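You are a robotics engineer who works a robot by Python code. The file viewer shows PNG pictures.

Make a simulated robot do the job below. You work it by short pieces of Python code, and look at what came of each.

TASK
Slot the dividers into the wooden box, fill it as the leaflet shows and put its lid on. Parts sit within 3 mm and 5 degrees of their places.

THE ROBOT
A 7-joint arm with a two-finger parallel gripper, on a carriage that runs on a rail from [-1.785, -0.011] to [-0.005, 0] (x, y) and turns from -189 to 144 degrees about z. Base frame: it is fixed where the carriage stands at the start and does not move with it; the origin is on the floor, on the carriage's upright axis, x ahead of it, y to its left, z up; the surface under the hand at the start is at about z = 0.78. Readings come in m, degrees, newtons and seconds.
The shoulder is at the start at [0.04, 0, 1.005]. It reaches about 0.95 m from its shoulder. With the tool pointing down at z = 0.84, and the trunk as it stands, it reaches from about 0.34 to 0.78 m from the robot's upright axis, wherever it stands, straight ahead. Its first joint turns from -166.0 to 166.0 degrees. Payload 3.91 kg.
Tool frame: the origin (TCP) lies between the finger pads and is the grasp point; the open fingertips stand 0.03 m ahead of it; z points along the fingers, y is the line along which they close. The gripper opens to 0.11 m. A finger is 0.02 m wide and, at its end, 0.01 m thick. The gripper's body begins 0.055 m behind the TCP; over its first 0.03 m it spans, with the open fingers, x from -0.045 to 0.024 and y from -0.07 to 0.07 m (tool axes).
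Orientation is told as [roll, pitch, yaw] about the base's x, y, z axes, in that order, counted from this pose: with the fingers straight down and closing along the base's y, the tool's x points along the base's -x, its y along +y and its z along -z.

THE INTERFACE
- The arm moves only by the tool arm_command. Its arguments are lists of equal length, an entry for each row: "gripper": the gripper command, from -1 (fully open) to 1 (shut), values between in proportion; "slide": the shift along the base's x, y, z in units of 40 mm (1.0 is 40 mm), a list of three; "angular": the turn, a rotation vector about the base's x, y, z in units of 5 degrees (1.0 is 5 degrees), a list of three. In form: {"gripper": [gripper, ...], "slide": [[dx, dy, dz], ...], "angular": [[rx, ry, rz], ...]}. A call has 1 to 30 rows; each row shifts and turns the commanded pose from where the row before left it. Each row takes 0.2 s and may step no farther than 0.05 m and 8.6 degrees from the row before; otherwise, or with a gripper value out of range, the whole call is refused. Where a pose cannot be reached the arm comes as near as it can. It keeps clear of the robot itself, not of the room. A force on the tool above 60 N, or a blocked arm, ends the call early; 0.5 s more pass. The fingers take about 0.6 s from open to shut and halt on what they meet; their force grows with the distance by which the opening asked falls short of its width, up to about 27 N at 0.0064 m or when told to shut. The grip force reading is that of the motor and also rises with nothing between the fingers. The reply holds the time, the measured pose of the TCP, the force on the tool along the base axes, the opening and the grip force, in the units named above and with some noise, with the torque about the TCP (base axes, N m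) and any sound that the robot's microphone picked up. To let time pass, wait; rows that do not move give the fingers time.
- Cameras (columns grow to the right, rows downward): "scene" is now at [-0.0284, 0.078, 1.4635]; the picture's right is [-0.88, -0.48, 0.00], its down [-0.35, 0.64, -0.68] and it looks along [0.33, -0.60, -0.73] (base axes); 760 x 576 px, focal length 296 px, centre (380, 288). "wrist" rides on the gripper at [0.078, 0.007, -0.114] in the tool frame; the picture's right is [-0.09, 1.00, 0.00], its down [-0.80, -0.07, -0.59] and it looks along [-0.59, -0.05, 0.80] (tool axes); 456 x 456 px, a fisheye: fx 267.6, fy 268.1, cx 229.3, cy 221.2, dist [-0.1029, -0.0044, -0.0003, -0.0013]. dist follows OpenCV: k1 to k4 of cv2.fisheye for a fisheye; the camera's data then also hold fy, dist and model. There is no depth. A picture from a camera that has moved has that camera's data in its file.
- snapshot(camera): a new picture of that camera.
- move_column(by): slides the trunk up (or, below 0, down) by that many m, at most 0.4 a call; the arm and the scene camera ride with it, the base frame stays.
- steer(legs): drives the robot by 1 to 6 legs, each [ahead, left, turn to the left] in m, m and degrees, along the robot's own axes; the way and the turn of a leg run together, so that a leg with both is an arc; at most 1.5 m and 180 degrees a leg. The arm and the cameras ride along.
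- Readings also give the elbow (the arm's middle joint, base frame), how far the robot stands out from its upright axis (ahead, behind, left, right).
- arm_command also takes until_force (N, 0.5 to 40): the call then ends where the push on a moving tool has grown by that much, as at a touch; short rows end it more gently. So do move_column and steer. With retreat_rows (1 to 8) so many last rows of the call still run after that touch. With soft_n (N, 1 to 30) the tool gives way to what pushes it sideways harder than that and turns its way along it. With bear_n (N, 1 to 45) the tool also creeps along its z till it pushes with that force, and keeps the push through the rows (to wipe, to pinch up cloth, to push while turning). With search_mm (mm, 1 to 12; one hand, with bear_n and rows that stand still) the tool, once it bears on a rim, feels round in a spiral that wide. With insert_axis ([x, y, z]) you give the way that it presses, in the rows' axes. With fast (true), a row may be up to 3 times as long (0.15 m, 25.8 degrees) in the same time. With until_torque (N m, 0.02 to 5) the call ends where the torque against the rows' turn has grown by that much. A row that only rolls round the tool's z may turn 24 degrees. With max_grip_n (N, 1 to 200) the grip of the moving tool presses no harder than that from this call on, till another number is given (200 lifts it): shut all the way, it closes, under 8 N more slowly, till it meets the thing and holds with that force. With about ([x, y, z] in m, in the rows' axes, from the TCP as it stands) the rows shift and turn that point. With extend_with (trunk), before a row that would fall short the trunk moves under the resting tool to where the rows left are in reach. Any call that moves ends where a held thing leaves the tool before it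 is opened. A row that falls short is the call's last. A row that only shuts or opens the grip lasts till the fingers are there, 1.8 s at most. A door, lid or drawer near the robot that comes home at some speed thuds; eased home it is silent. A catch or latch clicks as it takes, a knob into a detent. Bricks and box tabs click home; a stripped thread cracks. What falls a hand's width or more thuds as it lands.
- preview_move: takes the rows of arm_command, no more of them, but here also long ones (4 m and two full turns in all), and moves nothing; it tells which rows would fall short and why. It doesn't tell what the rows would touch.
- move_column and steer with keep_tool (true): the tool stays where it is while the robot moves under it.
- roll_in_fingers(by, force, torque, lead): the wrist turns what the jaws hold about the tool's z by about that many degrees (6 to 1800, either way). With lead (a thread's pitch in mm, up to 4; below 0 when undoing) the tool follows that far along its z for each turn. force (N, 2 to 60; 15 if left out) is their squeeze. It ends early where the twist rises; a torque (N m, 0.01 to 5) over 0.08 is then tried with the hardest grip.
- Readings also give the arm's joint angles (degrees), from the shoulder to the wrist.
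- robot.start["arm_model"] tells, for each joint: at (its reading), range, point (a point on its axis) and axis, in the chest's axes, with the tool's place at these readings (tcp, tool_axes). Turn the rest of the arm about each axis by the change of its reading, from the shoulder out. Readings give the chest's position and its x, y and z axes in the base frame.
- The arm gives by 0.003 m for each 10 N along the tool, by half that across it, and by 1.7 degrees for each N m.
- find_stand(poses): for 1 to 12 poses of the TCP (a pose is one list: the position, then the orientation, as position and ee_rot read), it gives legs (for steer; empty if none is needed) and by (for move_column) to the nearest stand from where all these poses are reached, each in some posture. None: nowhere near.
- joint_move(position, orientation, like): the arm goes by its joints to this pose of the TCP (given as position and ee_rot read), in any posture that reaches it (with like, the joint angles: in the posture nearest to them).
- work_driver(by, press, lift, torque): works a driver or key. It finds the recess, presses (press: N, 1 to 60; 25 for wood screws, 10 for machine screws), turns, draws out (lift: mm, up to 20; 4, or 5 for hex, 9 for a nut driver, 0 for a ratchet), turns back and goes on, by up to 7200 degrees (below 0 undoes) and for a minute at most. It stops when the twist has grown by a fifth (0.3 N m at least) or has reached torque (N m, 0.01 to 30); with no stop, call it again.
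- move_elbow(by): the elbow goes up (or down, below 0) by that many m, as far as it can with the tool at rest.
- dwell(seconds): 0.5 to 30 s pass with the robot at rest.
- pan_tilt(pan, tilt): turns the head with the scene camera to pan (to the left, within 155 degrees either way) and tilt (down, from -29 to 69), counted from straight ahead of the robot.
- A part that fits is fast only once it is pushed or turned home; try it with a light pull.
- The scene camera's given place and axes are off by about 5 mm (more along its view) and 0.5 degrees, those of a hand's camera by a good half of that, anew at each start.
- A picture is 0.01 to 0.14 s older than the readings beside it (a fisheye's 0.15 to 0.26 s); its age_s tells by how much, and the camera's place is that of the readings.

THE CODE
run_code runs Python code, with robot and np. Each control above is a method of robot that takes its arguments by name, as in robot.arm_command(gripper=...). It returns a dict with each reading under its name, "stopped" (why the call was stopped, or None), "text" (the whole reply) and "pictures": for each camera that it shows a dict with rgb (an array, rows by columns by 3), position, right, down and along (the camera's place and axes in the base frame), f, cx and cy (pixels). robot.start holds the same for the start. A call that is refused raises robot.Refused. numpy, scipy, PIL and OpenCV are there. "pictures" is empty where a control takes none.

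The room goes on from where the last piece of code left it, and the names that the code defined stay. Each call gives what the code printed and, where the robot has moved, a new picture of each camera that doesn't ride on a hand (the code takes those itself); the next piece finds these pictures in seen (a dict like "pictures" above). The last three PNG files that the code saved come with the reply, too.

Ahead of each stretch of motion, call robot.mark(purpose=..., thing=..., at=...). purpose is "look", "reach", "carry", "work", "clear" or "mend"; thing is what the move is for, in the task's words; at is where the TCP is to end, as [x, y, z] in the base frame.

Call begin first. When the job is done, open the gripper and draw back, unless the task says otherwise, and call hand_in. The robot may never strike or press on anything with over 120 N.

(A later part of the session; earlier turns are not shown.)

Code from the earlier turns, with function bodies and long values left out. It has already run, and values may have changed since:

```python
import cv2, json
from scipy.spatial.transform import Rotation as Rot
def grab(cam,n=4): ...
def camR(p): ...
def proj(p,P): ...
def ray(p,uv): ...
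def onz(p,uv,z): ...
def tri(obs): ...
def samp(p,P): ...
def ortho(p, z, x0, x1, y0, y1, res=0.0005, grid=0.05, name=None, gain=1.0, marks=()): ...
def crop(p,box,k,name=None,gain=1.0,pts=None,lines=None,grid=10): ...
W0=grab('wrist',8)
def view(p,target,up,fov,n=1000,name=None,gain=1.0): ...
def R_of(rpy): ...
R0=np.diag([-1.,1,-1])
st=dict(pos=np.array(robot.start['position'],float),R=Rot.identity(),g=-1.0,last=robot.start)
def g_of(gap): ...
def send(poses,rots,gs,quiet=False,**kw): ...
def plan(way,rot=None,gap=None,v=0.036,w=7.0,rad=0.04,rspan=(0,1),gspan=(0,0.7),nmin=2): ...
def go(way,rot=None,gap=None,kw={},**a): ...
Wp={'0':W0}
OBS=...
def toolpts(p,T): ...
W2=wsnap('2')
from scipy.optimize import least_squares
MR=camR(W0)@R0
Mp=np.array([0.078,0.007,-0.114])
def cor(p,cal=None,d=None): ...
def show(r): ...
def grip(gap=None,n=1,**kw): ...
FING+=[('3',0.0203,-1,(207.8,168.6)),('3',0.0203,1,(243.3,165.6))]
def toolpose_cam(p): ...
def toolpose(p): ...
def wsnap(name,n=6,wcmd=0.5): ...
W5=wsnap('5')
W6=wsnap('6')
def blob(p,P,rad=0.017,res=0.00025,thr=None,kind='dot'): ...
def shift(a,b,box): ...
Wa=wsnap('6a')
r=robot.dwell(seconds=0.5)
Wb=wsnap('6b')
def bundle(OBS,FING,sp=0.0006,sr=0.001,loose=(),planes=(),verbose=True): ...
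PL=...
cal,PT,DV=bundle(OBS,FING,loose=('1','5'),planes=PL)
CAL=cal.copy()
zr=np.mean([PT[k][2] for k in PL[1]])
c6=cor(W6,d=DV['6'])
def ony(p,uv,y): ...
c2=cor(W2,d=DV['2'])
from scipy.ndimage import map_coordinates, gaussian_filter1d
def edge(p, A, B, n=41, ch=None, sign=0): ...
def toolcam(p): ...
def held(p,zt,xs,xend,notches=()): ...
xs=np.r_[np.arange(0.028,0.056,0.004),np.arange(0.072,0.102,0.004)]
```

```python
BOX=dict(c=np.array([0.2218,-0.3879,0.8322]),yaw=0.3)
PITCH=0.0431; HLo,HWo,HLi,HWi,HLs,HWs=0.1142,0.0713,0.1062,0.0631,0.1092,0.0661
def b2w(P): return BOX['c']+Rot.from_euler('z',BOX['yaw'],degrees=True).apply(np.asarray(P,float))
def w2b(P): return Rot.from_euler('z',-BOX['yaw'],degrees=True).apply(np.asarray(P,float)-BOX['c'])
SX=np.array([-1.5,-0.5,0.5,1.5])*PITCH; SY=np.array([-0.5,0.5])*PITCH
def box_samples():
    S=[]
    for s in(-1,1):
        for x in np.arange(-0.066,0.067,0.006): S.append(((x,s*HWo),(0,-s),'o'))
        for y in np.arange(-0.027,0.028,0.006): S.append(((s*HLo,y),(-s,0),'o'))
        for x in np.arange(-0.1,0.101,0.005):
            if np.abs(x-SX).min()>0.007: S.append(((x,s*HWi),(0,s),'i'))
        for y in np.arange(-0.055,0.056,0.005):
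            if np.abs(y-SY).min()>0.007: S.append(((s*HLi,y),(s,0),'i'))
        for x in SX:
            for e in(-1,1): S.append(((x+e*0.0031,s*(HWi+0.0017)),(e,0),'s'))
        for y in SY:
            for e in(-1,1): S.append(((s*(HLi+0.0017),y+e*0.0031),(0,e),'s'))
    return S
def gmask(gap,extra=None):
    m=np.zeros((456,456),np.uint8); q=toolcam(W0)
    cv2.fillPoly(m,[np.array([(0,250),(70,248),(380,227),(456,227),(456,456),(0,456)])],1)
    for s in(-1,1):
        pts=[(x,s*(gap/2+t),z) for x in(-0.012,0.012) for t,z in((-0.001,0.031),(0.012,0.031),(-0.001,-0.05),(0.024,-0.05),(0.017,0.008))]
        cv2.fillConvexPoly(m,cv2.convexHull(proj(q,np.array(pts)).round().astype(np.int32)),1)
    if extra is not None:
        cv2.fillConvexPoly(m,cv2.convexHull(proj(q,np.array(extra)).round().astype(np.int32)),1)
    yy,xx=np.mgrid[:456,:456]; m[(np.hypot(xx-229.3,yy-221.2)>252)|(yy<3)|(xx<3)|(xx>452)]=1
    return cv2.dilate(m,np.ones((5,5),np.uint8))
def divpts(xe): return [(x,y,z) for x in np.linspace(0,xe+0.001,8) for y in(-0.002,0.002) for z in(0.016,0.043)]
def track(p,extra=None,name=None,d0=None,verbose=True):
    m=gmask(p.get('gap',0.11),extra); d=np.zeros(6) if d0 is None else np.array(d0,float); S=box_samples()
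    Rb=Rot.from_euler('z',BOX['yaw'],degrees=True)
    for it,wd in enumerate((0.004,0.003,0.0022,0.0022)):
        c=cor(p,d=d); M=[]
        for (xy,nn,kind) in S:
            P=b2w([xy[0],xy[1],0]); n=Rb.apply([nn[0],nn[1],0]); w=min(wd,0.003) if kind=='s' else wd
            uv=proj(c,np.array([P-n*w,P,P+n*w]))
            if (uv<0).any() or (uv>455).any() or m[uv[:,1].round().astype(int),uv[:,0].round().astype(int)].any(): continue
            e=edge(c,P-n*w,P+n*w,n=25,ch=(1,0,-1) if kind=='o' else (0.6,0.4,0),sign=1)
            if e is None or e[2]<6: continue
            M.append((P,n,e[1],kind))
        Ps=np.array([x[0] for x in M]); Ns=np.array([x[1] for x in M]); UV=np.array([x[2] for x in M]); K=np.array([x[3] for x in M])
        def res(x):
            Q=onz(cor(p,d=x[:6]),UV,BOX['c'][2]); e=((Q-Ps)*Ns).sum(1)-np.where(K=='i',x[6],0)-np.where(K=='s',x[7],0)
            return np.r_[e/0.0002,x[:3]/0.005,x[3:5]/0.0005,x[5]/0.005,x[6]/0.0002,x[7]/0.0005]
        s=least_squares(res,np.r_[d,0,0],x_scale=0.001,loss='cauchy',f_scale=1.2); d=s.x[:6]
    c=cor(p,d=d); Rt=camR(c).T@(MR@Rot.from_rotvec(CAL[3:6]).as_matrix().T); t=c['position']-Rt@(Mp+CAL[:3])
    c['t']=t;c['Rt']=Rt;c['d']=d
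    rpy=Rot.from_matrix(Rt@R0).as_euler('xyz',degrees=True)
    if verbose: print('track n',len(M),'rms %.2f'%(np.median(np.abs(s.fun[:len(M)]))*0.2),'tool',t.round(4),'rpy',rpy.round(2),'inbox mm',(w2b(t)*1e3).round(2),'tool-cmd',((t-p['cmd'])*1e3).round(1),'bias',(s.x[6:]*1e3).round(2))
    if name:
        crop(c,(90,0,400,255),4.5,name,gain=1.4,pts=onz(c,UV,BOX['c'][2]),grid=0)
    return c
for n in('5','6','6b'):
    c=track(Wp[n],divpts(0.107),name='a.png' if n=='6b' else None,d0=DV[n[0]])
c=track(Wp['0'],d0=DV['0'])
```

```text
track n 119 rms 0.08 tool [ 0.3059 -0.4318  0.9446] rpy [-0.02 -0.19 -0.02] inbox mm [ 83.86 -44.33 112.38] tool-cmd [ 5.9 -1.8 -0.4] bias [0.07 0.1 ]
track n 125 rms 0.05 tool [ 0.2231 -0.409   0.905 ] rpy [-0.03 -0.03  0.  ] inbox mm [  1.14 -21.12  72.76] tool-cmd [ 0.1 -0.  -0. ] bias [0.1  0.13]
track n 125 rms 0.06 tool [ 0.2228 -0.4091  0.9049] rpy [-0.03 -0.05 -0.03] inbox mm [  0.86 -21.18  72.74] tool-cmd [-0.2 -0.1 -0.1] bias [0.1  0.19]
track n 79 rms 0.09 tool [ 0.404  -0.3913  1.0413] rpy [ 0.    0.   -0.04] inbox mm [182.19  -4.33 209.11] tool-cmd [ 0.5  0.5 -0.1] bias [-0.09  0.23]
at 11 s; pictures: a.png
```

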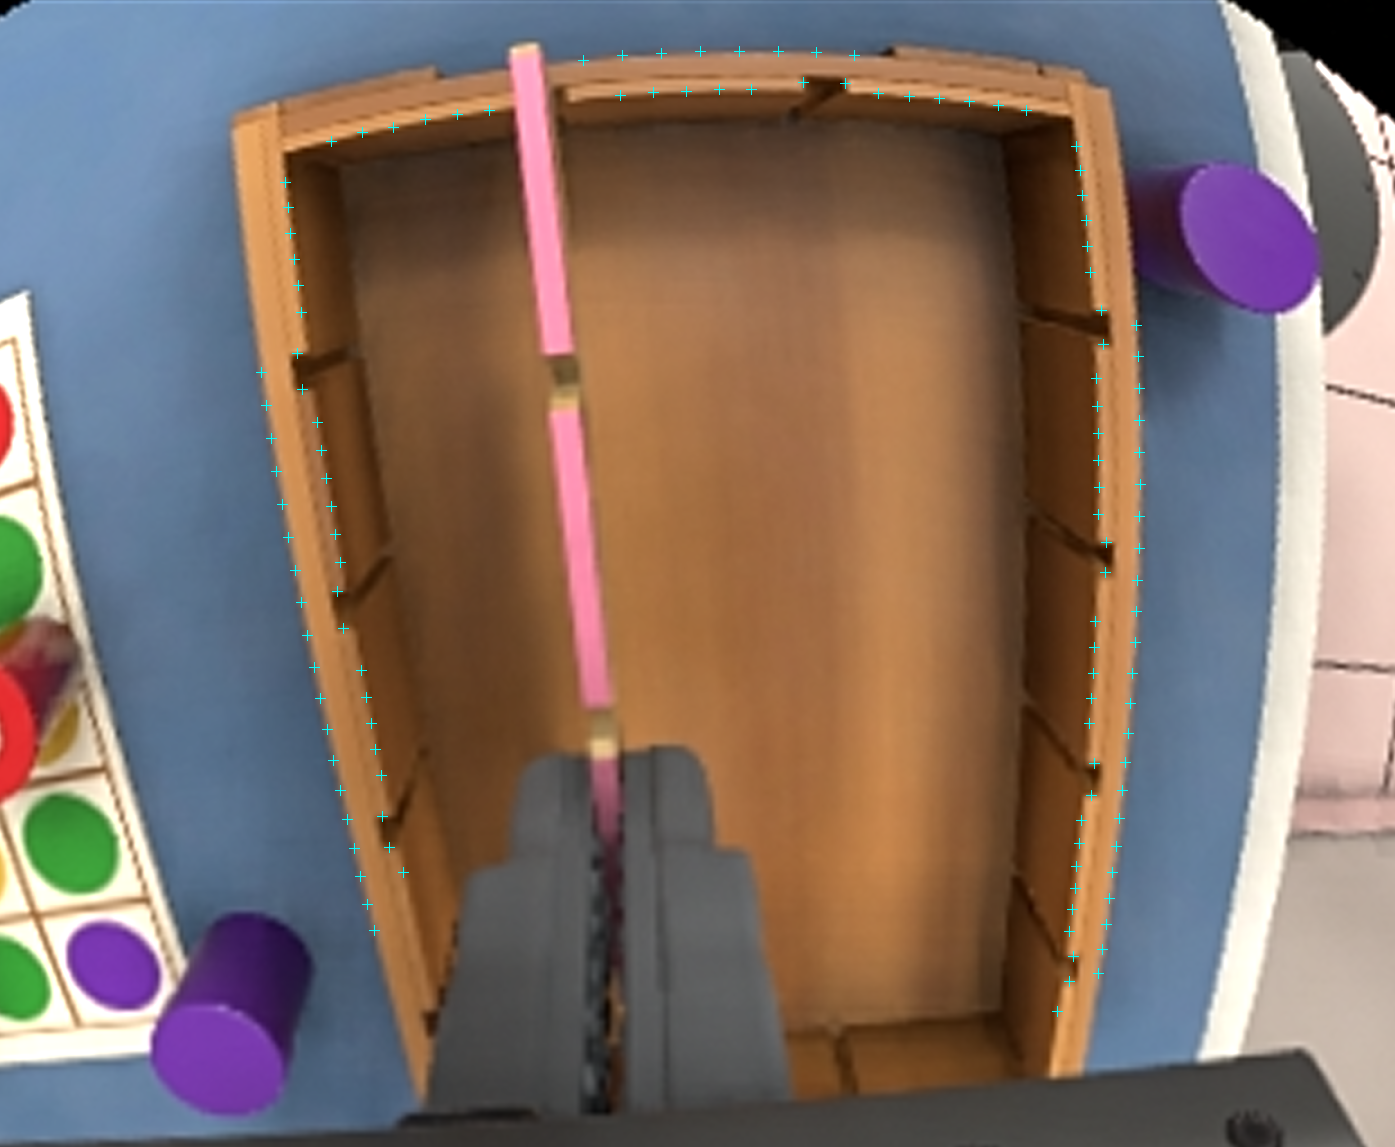

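```python
def go(way,rot=None,gap=None,kw={},still=0,**a):
    P,Rs,G=plan(way,rot,gap,**a)
    P+=[P[-1]]*still; Rs+=[Rs[-1]]*still; G+=[G[-1]]*still
    for i in range(0,len(P),30):
        r=send(P[i:i+30],Rs[i:i+30],G[i:i+30],**kw)
        if r['stopped']: break
    return r
r=go([st['pos']+[-0.0028,-0.0001,-0.0262]],rot=[0,0,0.3],v=0.012,still=1)
W7=wsnap('7'); c=track(W7,divpts(0.107)); held(W7,0.0165,xs,0.1066,(0.0658,0.0225))
crop(W7,(170,0,300,100),10,'a.png',gain=1.4,grid=0)
```

```text
t 11.9 pos [0.2186, -0.4077, 0.8788] cmd [0.2202, -0.4091, 0.8788] rot [0.0, 0.2, 0.0] F [0.3, -0.5, -0.5] T [0.01, -0.01, 0.03] gap 0.0023 gf 26.9 stopped None {}
7 camtool [ 0.2188 -0.408   0.8772] [-0.05  0.14 -0.09] read-cmd [-1.6  1.4  0. ] cam-cmd [-1.4  1.1 -1.6]
track n 118 rms 0.05 tool [ 0.2187 -0.4072  0.8803] rpy [-0.03  0.02 -0.03] inbox mm [ -3.17 -19.24  48.12] tool-cmd [-1.5  1.9  1.5] bias [0.12 0.21]
y0 -0.21 mm slope 0.12 deg width 3.16 end 106.59 notch edges [65.76 22.51]
at 12 s; pictures: scene, a.png
```

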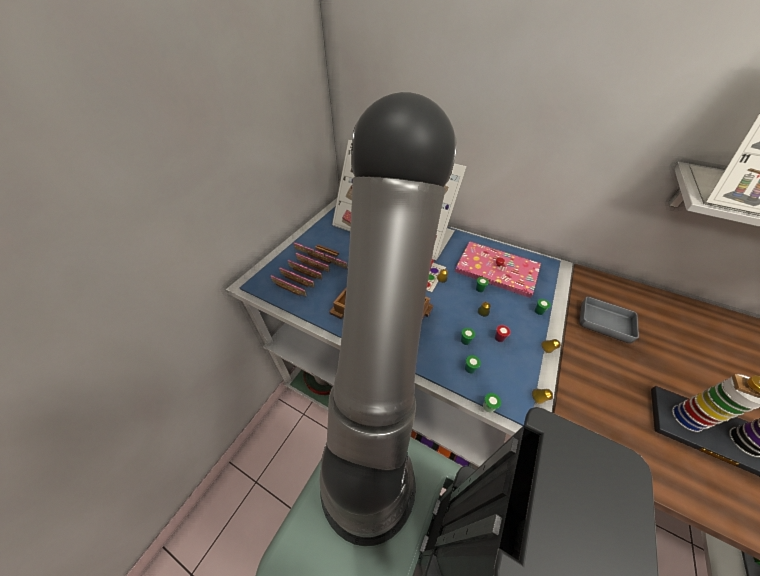

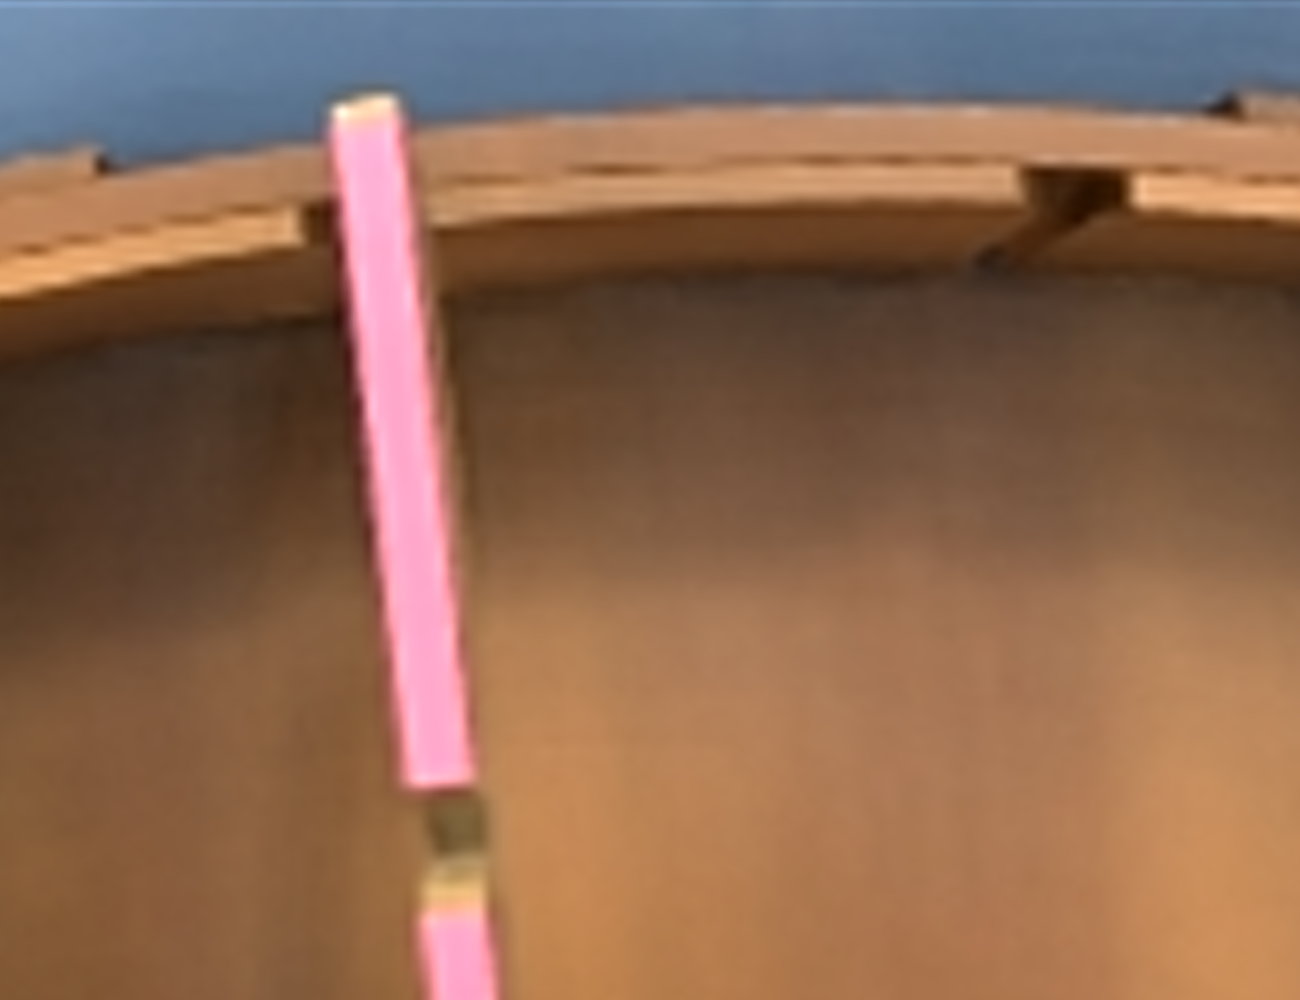

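```python
print(st['last']['joint angles'],Wp['6b']['q'])
r=robot.dwell(seconds=0.6); st['last']=r; show(r); print(r['joint angles'])
W=wsnap('7b'); c=track(W,divpts(0.107))
```

```text
[75.8, 24.3, 11.5, 116.8, -7.6, 39.7, -59.4] [76.1, 22.0, 12.3, 115.0, -6.8, 43.8, -59.7]
t 12.5 pos [0.2186, -0.4076, 0.879] cmd [0.2202, -0.4091, 0.8788] rot [0.0, 0.2, 0.0] F [-0.1, 1.0, 0.4] T [-0.03, 0.01, 0.03] gap 0.0023 gf 26.8 stopped None {'mean force': [0.05, 0.18, 0.14]}
[75.8, 24.3, 11.5, 116.7, -7.6, 39.7, -59.4]
7b camtool [ 0.2188 -0.4079  0.8774] [-0.04  0.15 -0.08] read-cmd [-1.6  1.5  0.2] cam-cmd [-1.4  1.2 -1.4]
track n 116 rms 0.05 tool [ 0.2181 -0.407   0.8783] rpy [-0.02  0.01 -0.04] inbox mm [ -3.77 -19.08  46.14] tool-cmd [-2.1  2.1 -0.5] bias [0.09 0.13]
at 13 s; pictures: scene
```

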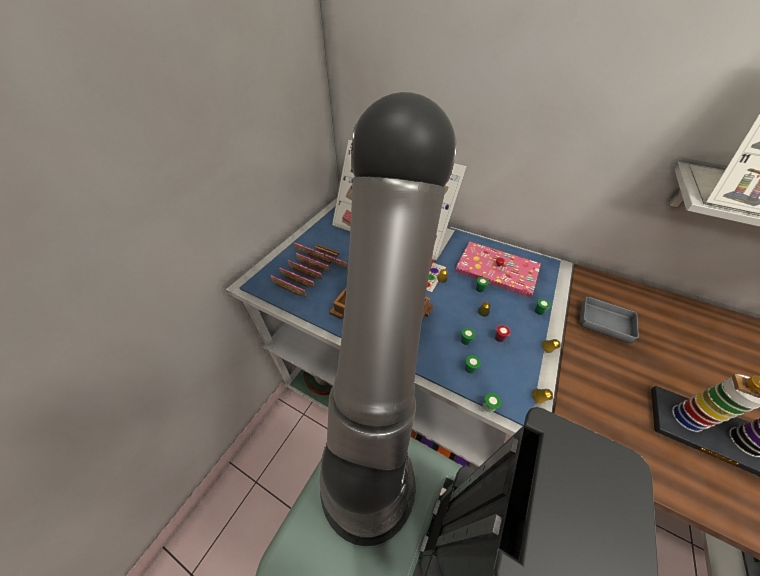

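```python
r=go([st['pos']+[0.0018,-0.0022,-0.001]],rot=[0,0,0.6],still=3); print(r['joint angles'])
W=wsnap('8'); c=track(W,divpts(0.107))
```

```text
t 13.6 pos [0.2219, -0.4109, 0.8775] cmd [0.222, -0.4113, 0.8778] rot [0.0, 0.3, 0.4] F [-0.1, -0.5, -0.3] T [0.05, -0.02, 0.01] gap 0.0023 gf 27.2 stopped None {'mean force': [-0.12, 0.1, -0.51]}
[75.7, 24.7, 11.6, 116.1, -7.7, 40.0, -59.7]
8 camtool [ 0.2217 -0.4097  0.8786] [-0.03  0.2   0.54] read-cmd [-0.1  0.4 -0.3] cam-cmd [-0.3  1.6  0.8]
track n 117 rms 0.04 tool [ 0.2208 -0.4097  0.8782] rpy [-0.02 -0.02  0.49] inbox mm [ -1.1  -21.78  46.02] tool-cmd [-1.2  1.6  0.4] bias [0.07 0.1 ]
at 14 s; pictures: scene
```

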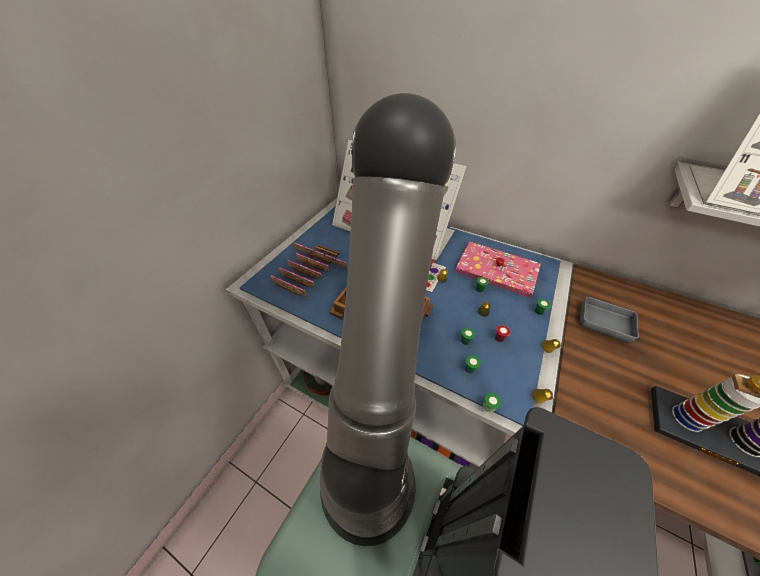

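```python
def down(dz,step=0.002,f=3.0,dxy=(0,0),still=0,**kw):
    n=int(np.ceil(abs(dz)/step)); p0=st['pos'].copy()
    P=[p0+np.array([dxy[0]*min(1,(i+1)/min(n,2)),dxy[1]*min(1,(i+1)/min(n,2)),-dz*(i+1)/n]) for i in range(n)]; P+=[P[-1]]*still
    return send(P,[st['R']]*len(P),[st['g']]*len(P),until_force=f,**kw)
r=down(0.012,step=0.002,f=2.5,still=2); print(r['text'][:300])
W=wsnap('9'); c=track(W,divpts(0.107)); held(W,0.0165,xs,0.1066,(0.0658,0.0225))
crop(W,(170,0,300,100),10,'a.png',gain=1.4,grid=0)
```

```text
t 14.9 pos [0.2222, -0.4125, 0.8754] cmd [0.2222, -0.4125, 0.8754] rot [0.0, 0.2, 0.4] F [-0.8, -0.2, 0.2] T [-0.03, 0.01, 0.0] gap 0.0023 gf 26.6 stopped stopped in row 4: the force on the tool changed by as much as was asked; the commanded pose now lies on the row's line, as far along as the tool got {'stopped in row 4': "the force on the tool changed by as much as was asked; the commanded pose now lies on the row's line, as far along as the tool got"}
clock: 14.9
position: [0.2222, -0.4125, 0.8754]
ee_rot: [0.0, 0.2, 0.4]
ft_force: [-0.8, -0.2, 0.2]
wrist_torque: [-0.03, 0.01, 0.0]
finger_gap: 0.0023
grasp_force: 26.6
joint angles: [75.6, 25.4, 11.4, 115.9, -7.9, 39.5, -59.6]
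elbow: [0.095, -0.1885, 1.3323]
joints allow a turn about the tool's z 
9 camtool [ 0.2216 -0.4115  0.8719] [-0.04  0.15  0.47] read-cmd [0. 0. 0.] cam-cmd [-0.6  1.  -3.5]
track n 108 rms 0.04 tool [ 0.2213 -0.4114  0.8737] rpy [-0.02 -0.06  0.48] inbox mm [ -0.58 -23.47  41.54] tool-cmd [-0.9  1.1 -1.7] bias [0.1  0.16]
y0 -0.22 mm slope 0.11 deg width 3.18 end 106.88 notch edges [65.76 22.56]
at 15 s; pictures: scene, a.png
```

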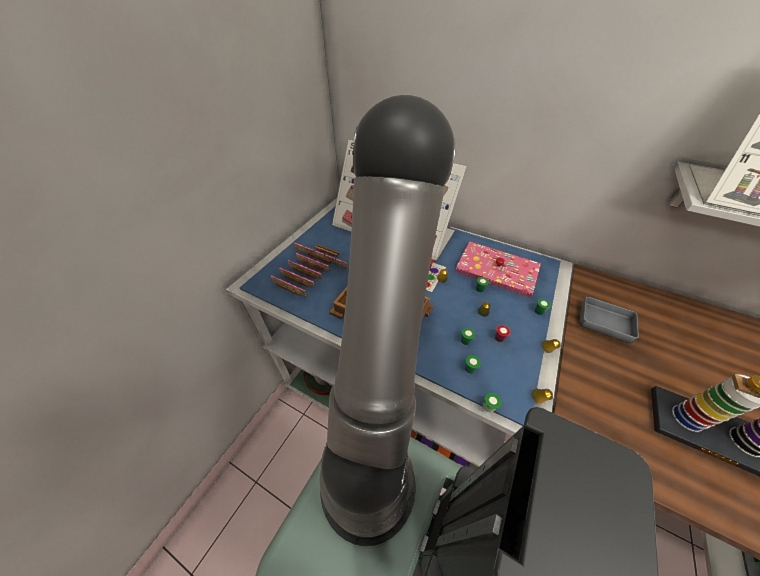

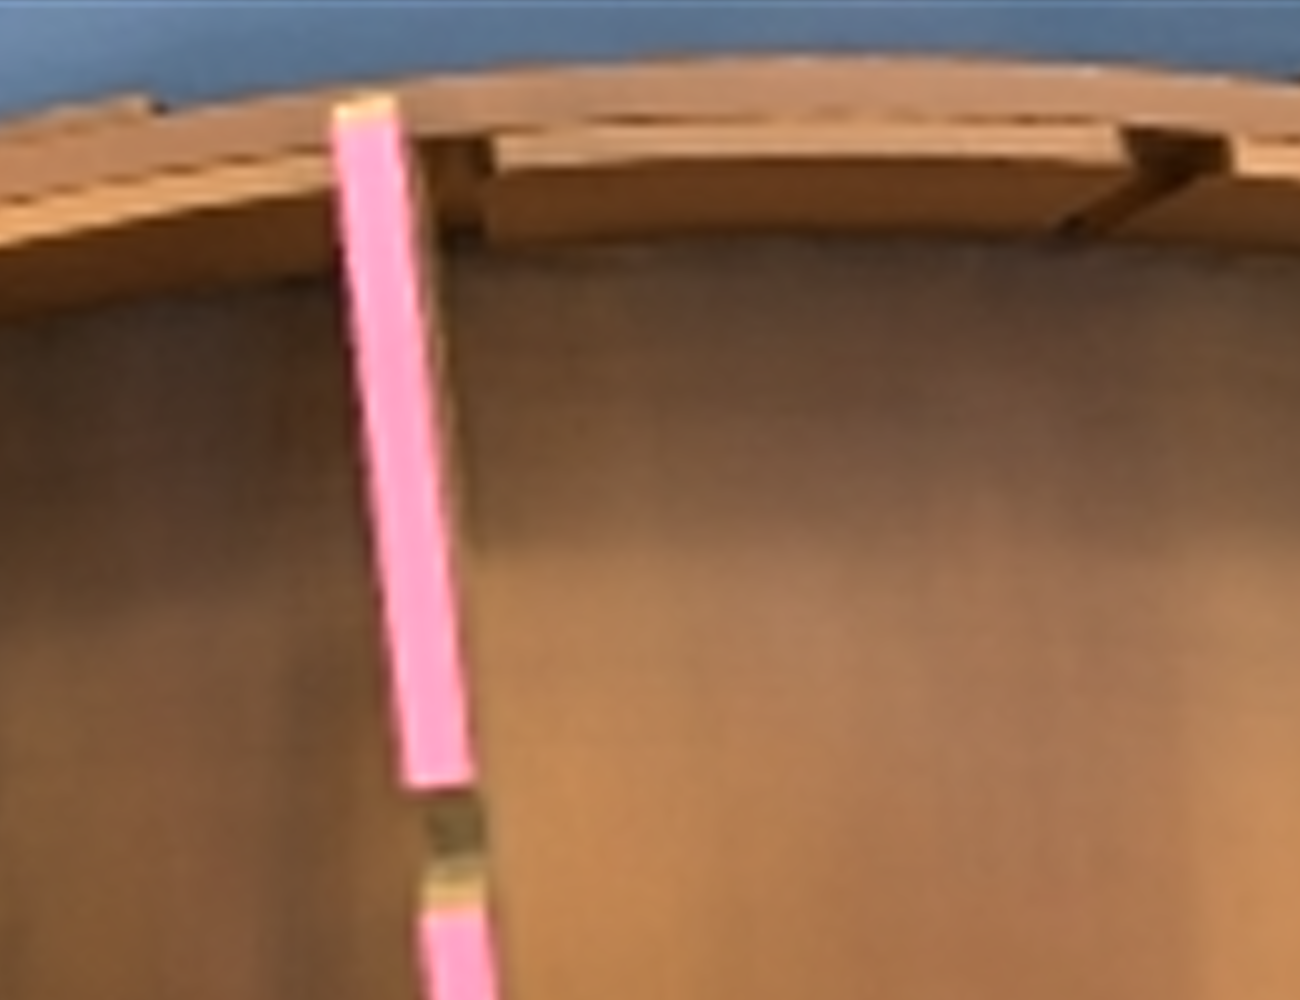

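```python
def send(poses,rots,gs,quiet=False,**kw):
    sl=[];an=[];p=st['pos'].copy();R=st['R']; P0=p.copy()
    for q,Q in zip(poses,rots):
        sl.append(((np.array(q)-p)/0.04).tolist()); an.append((np.degrees((Q*R.inv()).as_rotvec())/5).tolist()); p=np.array(q,float);R=Q
    r=robot.arm_command(gripper=[float(g) for g in gs],slide=sl,angular=an,**kw)
    st['last']=r; st['g']=gs[-1]
    if r['stopped'] is None and not any(k in kw for k in('bear_n','soft_n')): st['pos']=p; st['R']=R
    elif r['stopped'] and "row's line" in r['stopped']:
        import re; i=int(re.search(r'row (\d+)',r['stopped']).group(1))-1
        allp=[P0]+[np.array(q,float) for q in poses]; j=i
        while j>0 and np.linalg.norm(allp[j+1]-allp[j])<1e-9: j-=1
        a,b=allp[j],allp[j+1]; u=(b-a)/max(np.linalg.norm(b-a),1e-9); st['pos']=a+u*np.dot(np.array(r['position'])-a,u); st['R']=rots[i]; st['g']=gs[i]
    else: st['pos']=np.array(r['position'],float); st['R']=R_of(r['ee_rot'])
    if not quiet: show(r)
    return r
def show(r):
    print('t',r['clock'],'pos',r['position'],'cmd',st['pos'].round(4).tolist(),'rot',r['ee_rot'],'F',r['ft_force'],'T',r['wrist_torque'],'gap',r['finger_gap'],'gf',r['grasp_force'],'STOP '+r['stopped'][:75] if r['stopped'] else '', {k:v for k,v in r.items() if k not in robot.start and k not in ('pictures','text') and not k.startswith('joints allow') and not k.startswith('stopped')})
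st['pos']=np.array([0.222,-0.4113,0.8745]); st['R']=R_of([0,0,0.6])
r=go([st['pos']+[-0.0011,0.0017,0.0]],still=3); print(r['joint angles'])
W=wsnap('10'); c=track(W,divpts(0.107)); held(W,0.0165,xs,0.1066,(0.0658,0.0225))
```

```text
t 16.0 pos [0.2234, -0.4093, 0.8739] cmd [0.2209, -0.4096, 0.8745] rot [0.0, 0.2, 0.4] F [0.7, -0.5, 0.2] T [-0.03, 0.0, 0.04] gap 0.0023 gf 27.4  {'mean force': [-0.49, 0.02, -0.17]}
[75.5, 25.2, 11.4, 116.2, -7.9, 39.4, -59.5]
10 camtool [ 0.2222 -0.4094  0.8733] [-0.05  0.19  0.48] read-cmd [ 2.5  0.3 -0.6] cam-cmd [ 1.3  0.2 -1.2]
track n 109 rms 0.03 tool [ 0.2213 -0.4096  0.8737] rpy [-0.03 -0.08  0.45] inbox mm [ -0.64 -21.66  41.52] tool-cmd [ 0.4  0.  -0.8] bias [0.09 0.22]
y0 -0.24 mm slope 0.15 deg width 3.18 end 106.85 notch edges [65.75 22.49]
at 16 s; pictures: scene
```

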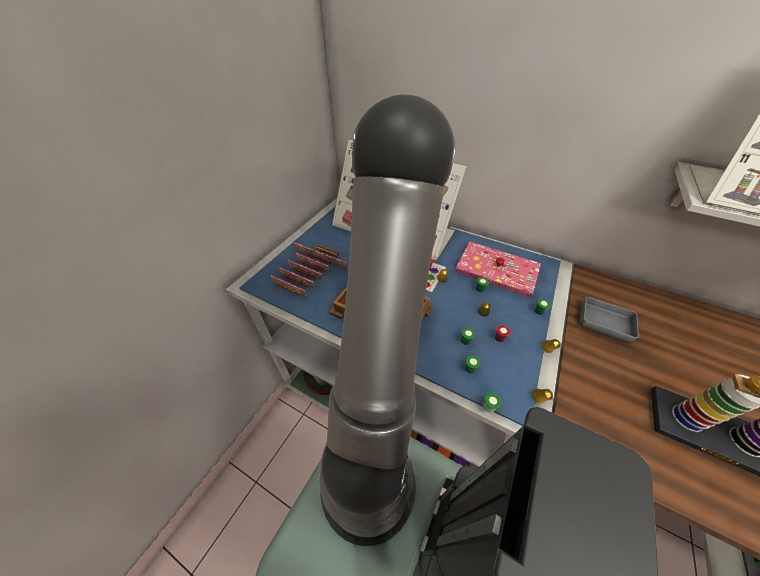

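```python
r=go([st['pos']+[-0.0012,0.0002,0.0]],still=3); print(r['joint angles'])
W=wsnap('11'); c=track(W,divpts(0.107))
```

```text
t 17.1 pos [0.2223, -0.4098, 0.8752] cmd [0.2197, -0.4094, 0.8745] rot [0.0, 0.3, 0.4] F [-1.0, 1.2, 0.5] T [0.02, -0.04, 0.02] gap 0.0023 gf 27.1  {'mean force': [-0.22, 0.12, -0.12]}
[75.6, 25.1, 11.4, 116.4, -7.8, 39.3, -59.7]
11 camtool [ 0.2212 -0.4094  0.8718] [-0.09  0.12  0.41] read-cmd [ 2.6 -0.4  0.7] cam-cmd [ 1.5 -0.  -2.7]
track n 115 rms 0.04 tool [ 0.2199 -0.4091  0.8737] rpy [-0.04 -0.02  0.47] inbox mm [ -2.01 -21.22  41.48] tool-cmd [ 0.2  0.3 -0.8] bias [0.09 0.15]
at 17 s; pictures: scene
```

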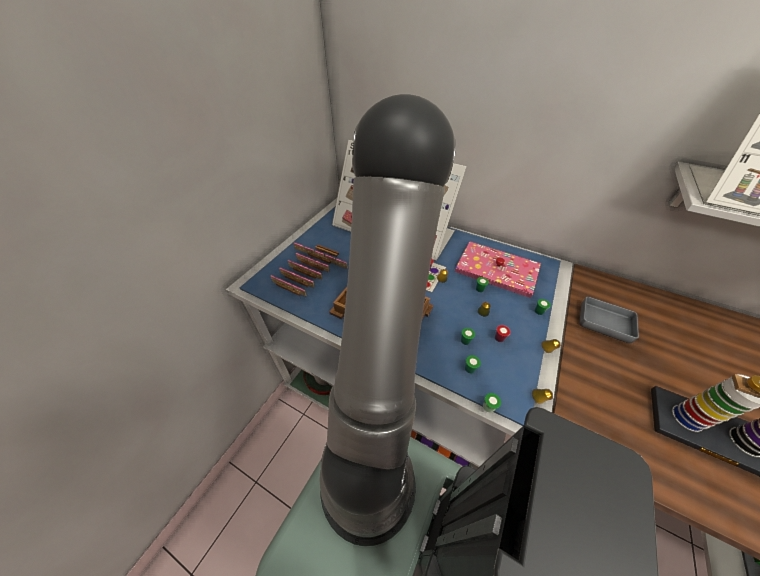

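```python
r=down(0.012,step=0.002,f=3,still=3); print(r['joint angles'])
W=wsnap('12'); c=track(W,divpts(0.107)); held(W,0.0165,xs,0.1066,(0.0658,0.0225))
crop(W,(170,0,300,100),10,'a.png',gain=1.4,grid=0)
```

```text
t 19.1 pos [0.2203, -0.4107, 0.8622] cmd [0.2197, -0.4094, 0.8625] rot [0.0, 0.2, 0.4] F [1.3, -1.2, -0.9] T [-0.05, -0.02, -0.02] gap 0.0023 gf 27.2  {'mean force': [0.6, -0.61, -0.24]}
[75.4, 26.3, 11.0, 116.8, -8.2, 37.6, -59.4]
12 camtool [ 0.2202 -0.4085  0.8609] [-0.09  0.2   0.41] read-cmd [ 0.6 -1.3 -0.3] cam-cmd [ 0.5  0.9 -1.6]
track n 104 rms 0.05 tool [ 0.2191 -0.4093  0.8621] rpy [-0.05 -0.06  0.46] inbox mm [ -2.82 -21.35  29.87] tool-cmd [-0.6  0.1 -0.4] bias [0.11 0.17]
y0 -0.22 mm slope 0.14 deg width 3.18 end 106.57 notch edges [65.76 22.45]
at 19 s; pictures: scene, a.png
```

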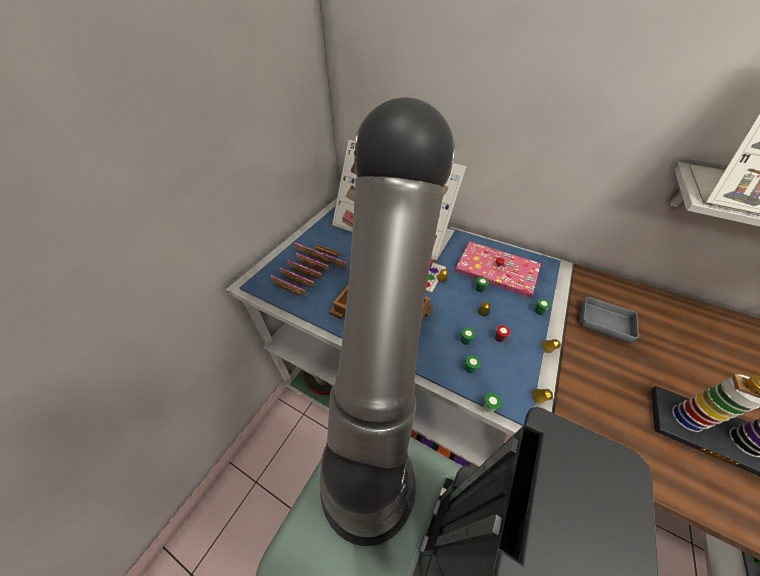

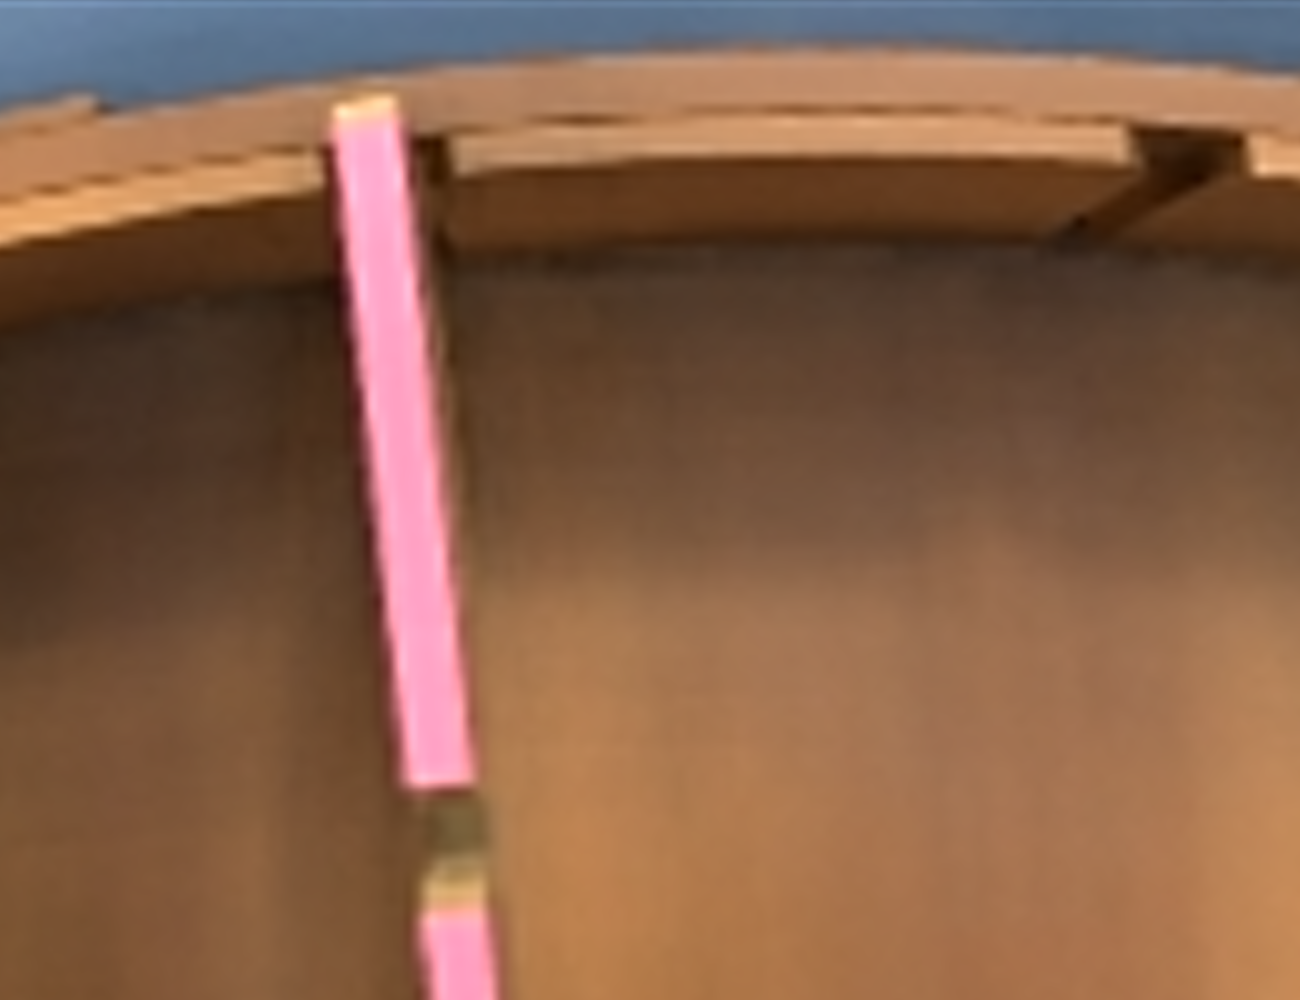

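```python
r=down(0.036,step=0.004,f=7,dxy=(0.0005,0)); print(r['joint angles'])
W=wsnap('13'); c=track(W,divpts(0.107)); held(W,0.0165,xs,0.1066,(0.0658,0.0225))
crop(W,(90,0,400,255),4.5,'a.png',gain=1.4,grid=0)
```

```text
t 21.5 pos [0.2209, -0.4111, 0.833] cmd [0.2202, -0.4094, 0.833] rot [0.0, 0.2, 0.4] F [0.0, -0.2, -0.1] T [0.01, -0.01, 0.02] gap 0.0023 gf 27.1 STOP stopped in row 9: the force on the tool changed by as much as was asked; th {}
[74.4, 29.7, 10.0, 117.3, -9.2, 33.7, -58.5]
13 camtool [ 0.2205 -0.4097  0.8329] [-0.13  0.13  0.55] read-cmd [ 0.7 -1.7  0. ] cam-cmd [ 0.3 -0.3 -0.1]
track n 83 rms 0.06 tool [ 0.2199 -0.4095  0.833 ] rpy [-0.07  0.14  0.4 ] inbox mm [ -2.05 -21.62   0.77] tool-cmd [-0.3 -0.1 -0. ] bias [0.16 0.22]
y0 -0.19 mm slope 0.13 deg width 3.21 end 103.53 notch edges [65.75 22.42]
at 21 s; pictures: scene, a.png
```

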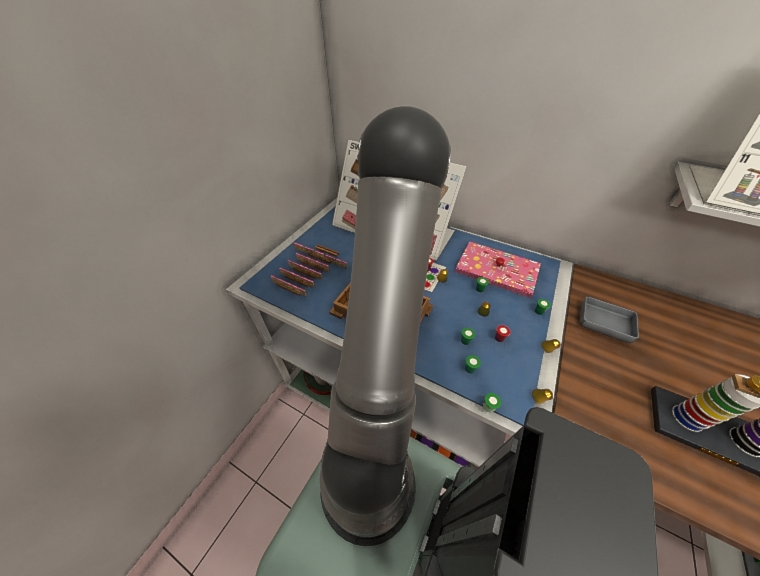

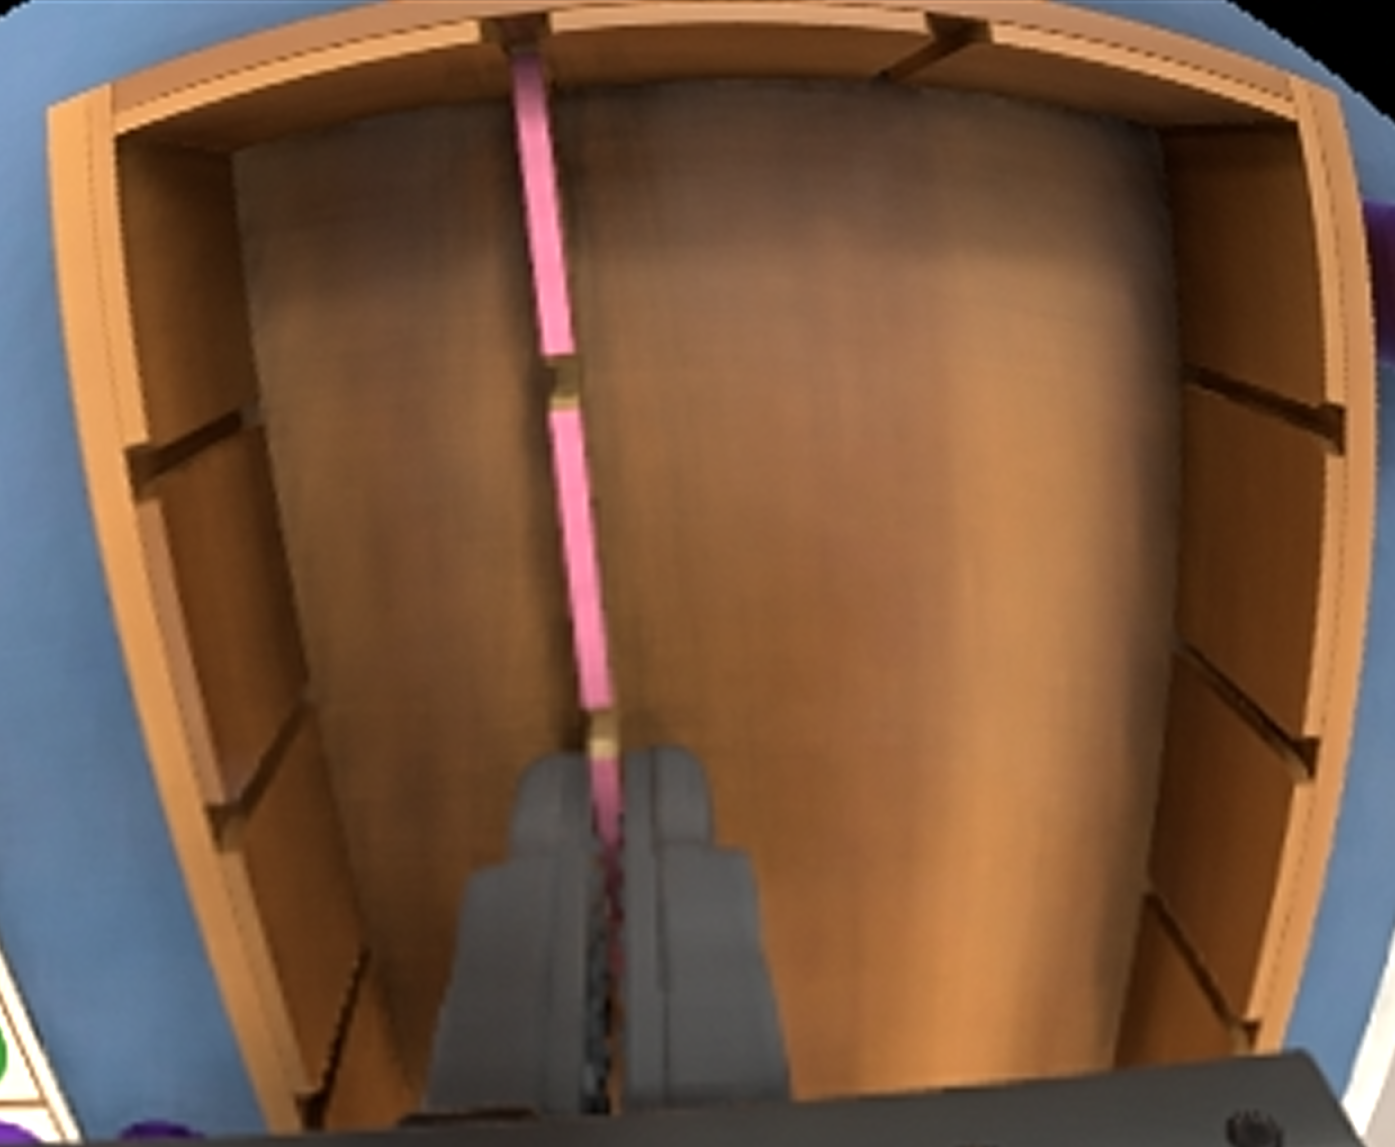

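```python
robot.mark(purpose='clear',thing='first long divider',at=[0.22,-0.409,0.885])
r=grip(0.02,n=1)
robot.mark(purpose='reach',thing='second long divider',at=[0.5135,-0.4878,0.8265])
p0=st['pos'].copy()
r=go([(p0[0],p0[1],0.892),(0.5130,-0.4878,0.892),(0.5130,-0.4878,0.8275)],rot=[0,0,0.3],still=2)
W=wsnap('14'); 
crop(W,(140,0,380,255),4,'a.png',gain=1.4)
held(W,0.0175,xs,0.1085,(0.0675,0.0243))
```

```text
t 22.0 pos [0.2209, -0.4111, 0.833] cmd [0.2202, -0.4094, 0.833] rot [0.0, 0.3, 0.4] F [-0.1, -0.4, 0.5] T [0.0, 0.02, 0.03] gap 0.0202 gf 0.0  {'mean force': [0.28, -0.35, 0.34]}
t 25.3 pos [0.5137, -0.4888, 0.828] cmd [0.513, -0.4878, 0.8275] rot [0.0, 0.3, 0.4] F [0.3, -0.3, -0.6] T [-0.02, 0.02, -0.01] gap 0.0202 gf 0.1  {'mean force': [0.32, -0.12, -0.23]}
14 camtool [ 0.5141 -0.4879  0.8264] [-0.07  0.25  0.49] read-cmd [ 0.7 -1.   0.5] cam-cmd [ 1.1 -0.1 -1.1]
y0 1.12 mm slope 0.12 deg width 3.33 end 108.95 notch edges [67.65 23.95]
at 25 s; pictures: scene, a.png
```

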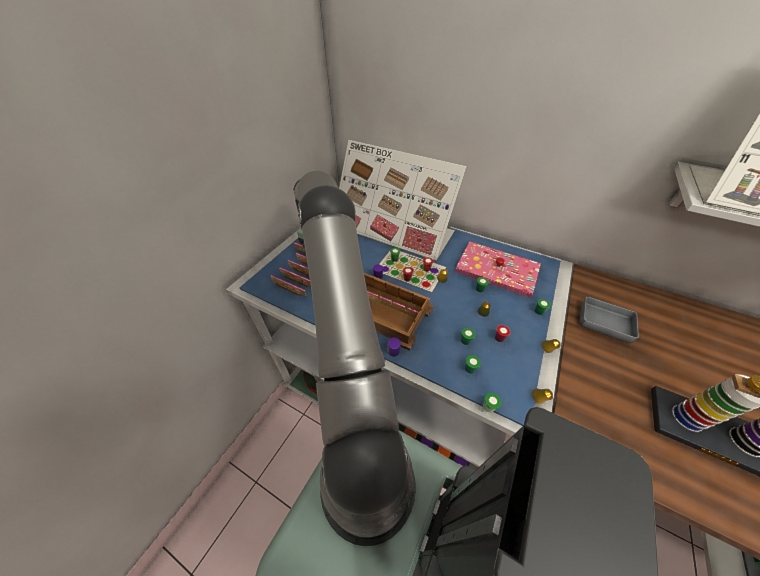

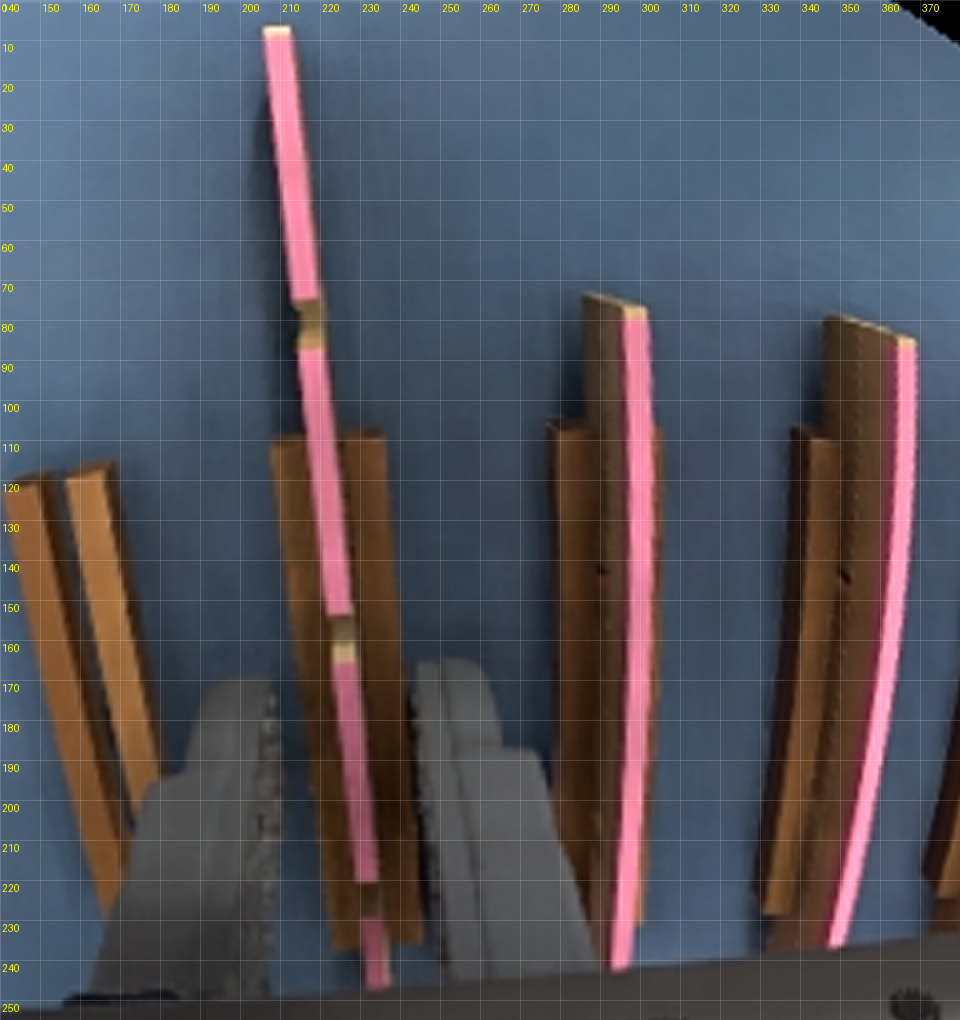

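```python
p=st['pos']+[0,0.0012,0]
r=send([p,p,p],[st['R']]*3,[g_of(0.012),1,1])
robot.mark(purpose='carry',thing='second long divider',at=[0.2218,-0.366,0.833])
p0=st['pos'].copy(); tgt=b2w([0.0001,0.02175,0.0455])
r=go([(p0[0],p0[1],0.925),(tgt[0],tgt[1],0.925),tgt+[0,0,0.0005]],rot=[0,0,0.5],still=3,rad=0.05)
W=wsnap('15'); c=track(W,divpts(0.109)); held(W,0.016,xs,0.1085,(0.0675,0.0243))
crop(W,(90,0,400,255),4.5,'a.png',gain=1.4,grid=0)
```

```text
t 26.0 pos [0.5152, -0.4869, 0.8289] cmd [0.513, -0.4866, 0.8275] rot [0.0, 0.2, 0.4] F [0.6, 0.0, -0.3] T [-0.01, 0.02, 0.02] gap 0.0023 gf 27.2  {'mean force': [-0.06, 0.27, 0.18]}
t 29.5 pos [0.2221, -0.3653, 0.8752] cmd [0.2218, -0.3661, 0.8782] rot [0.0, 0.3, 0.4] F [-0.4, 0.2, 0.0] T [0.0, 0.03, 0.01] gap 0.0023 gf 26.9  {'mean force': [-0.16, 0.17, -0.41]}
15 camtool [ 0.2226 -0.365   0.876 ] [0.03 0.19 0.49] read-cmd [ 0.3  0.8 -3. ] cam-cmd [ 0.8  1.2 -2.2]
track n 122 rms 0.06 tool [ 0.2209 -0.3656  0.8764] rpy [0.01 0.05 0.4 ] inbox mm [-0.74 22.29 44.2 ] tool-cmd [-0.8  0.5 -1.8] bias [0.09 0.18]
y0 -0.16 mm slope 0.13 deg width 3.26 end 109.50 notch edges [68.84 25.6 ]
at 30 s; pictures: scene, a.png
```

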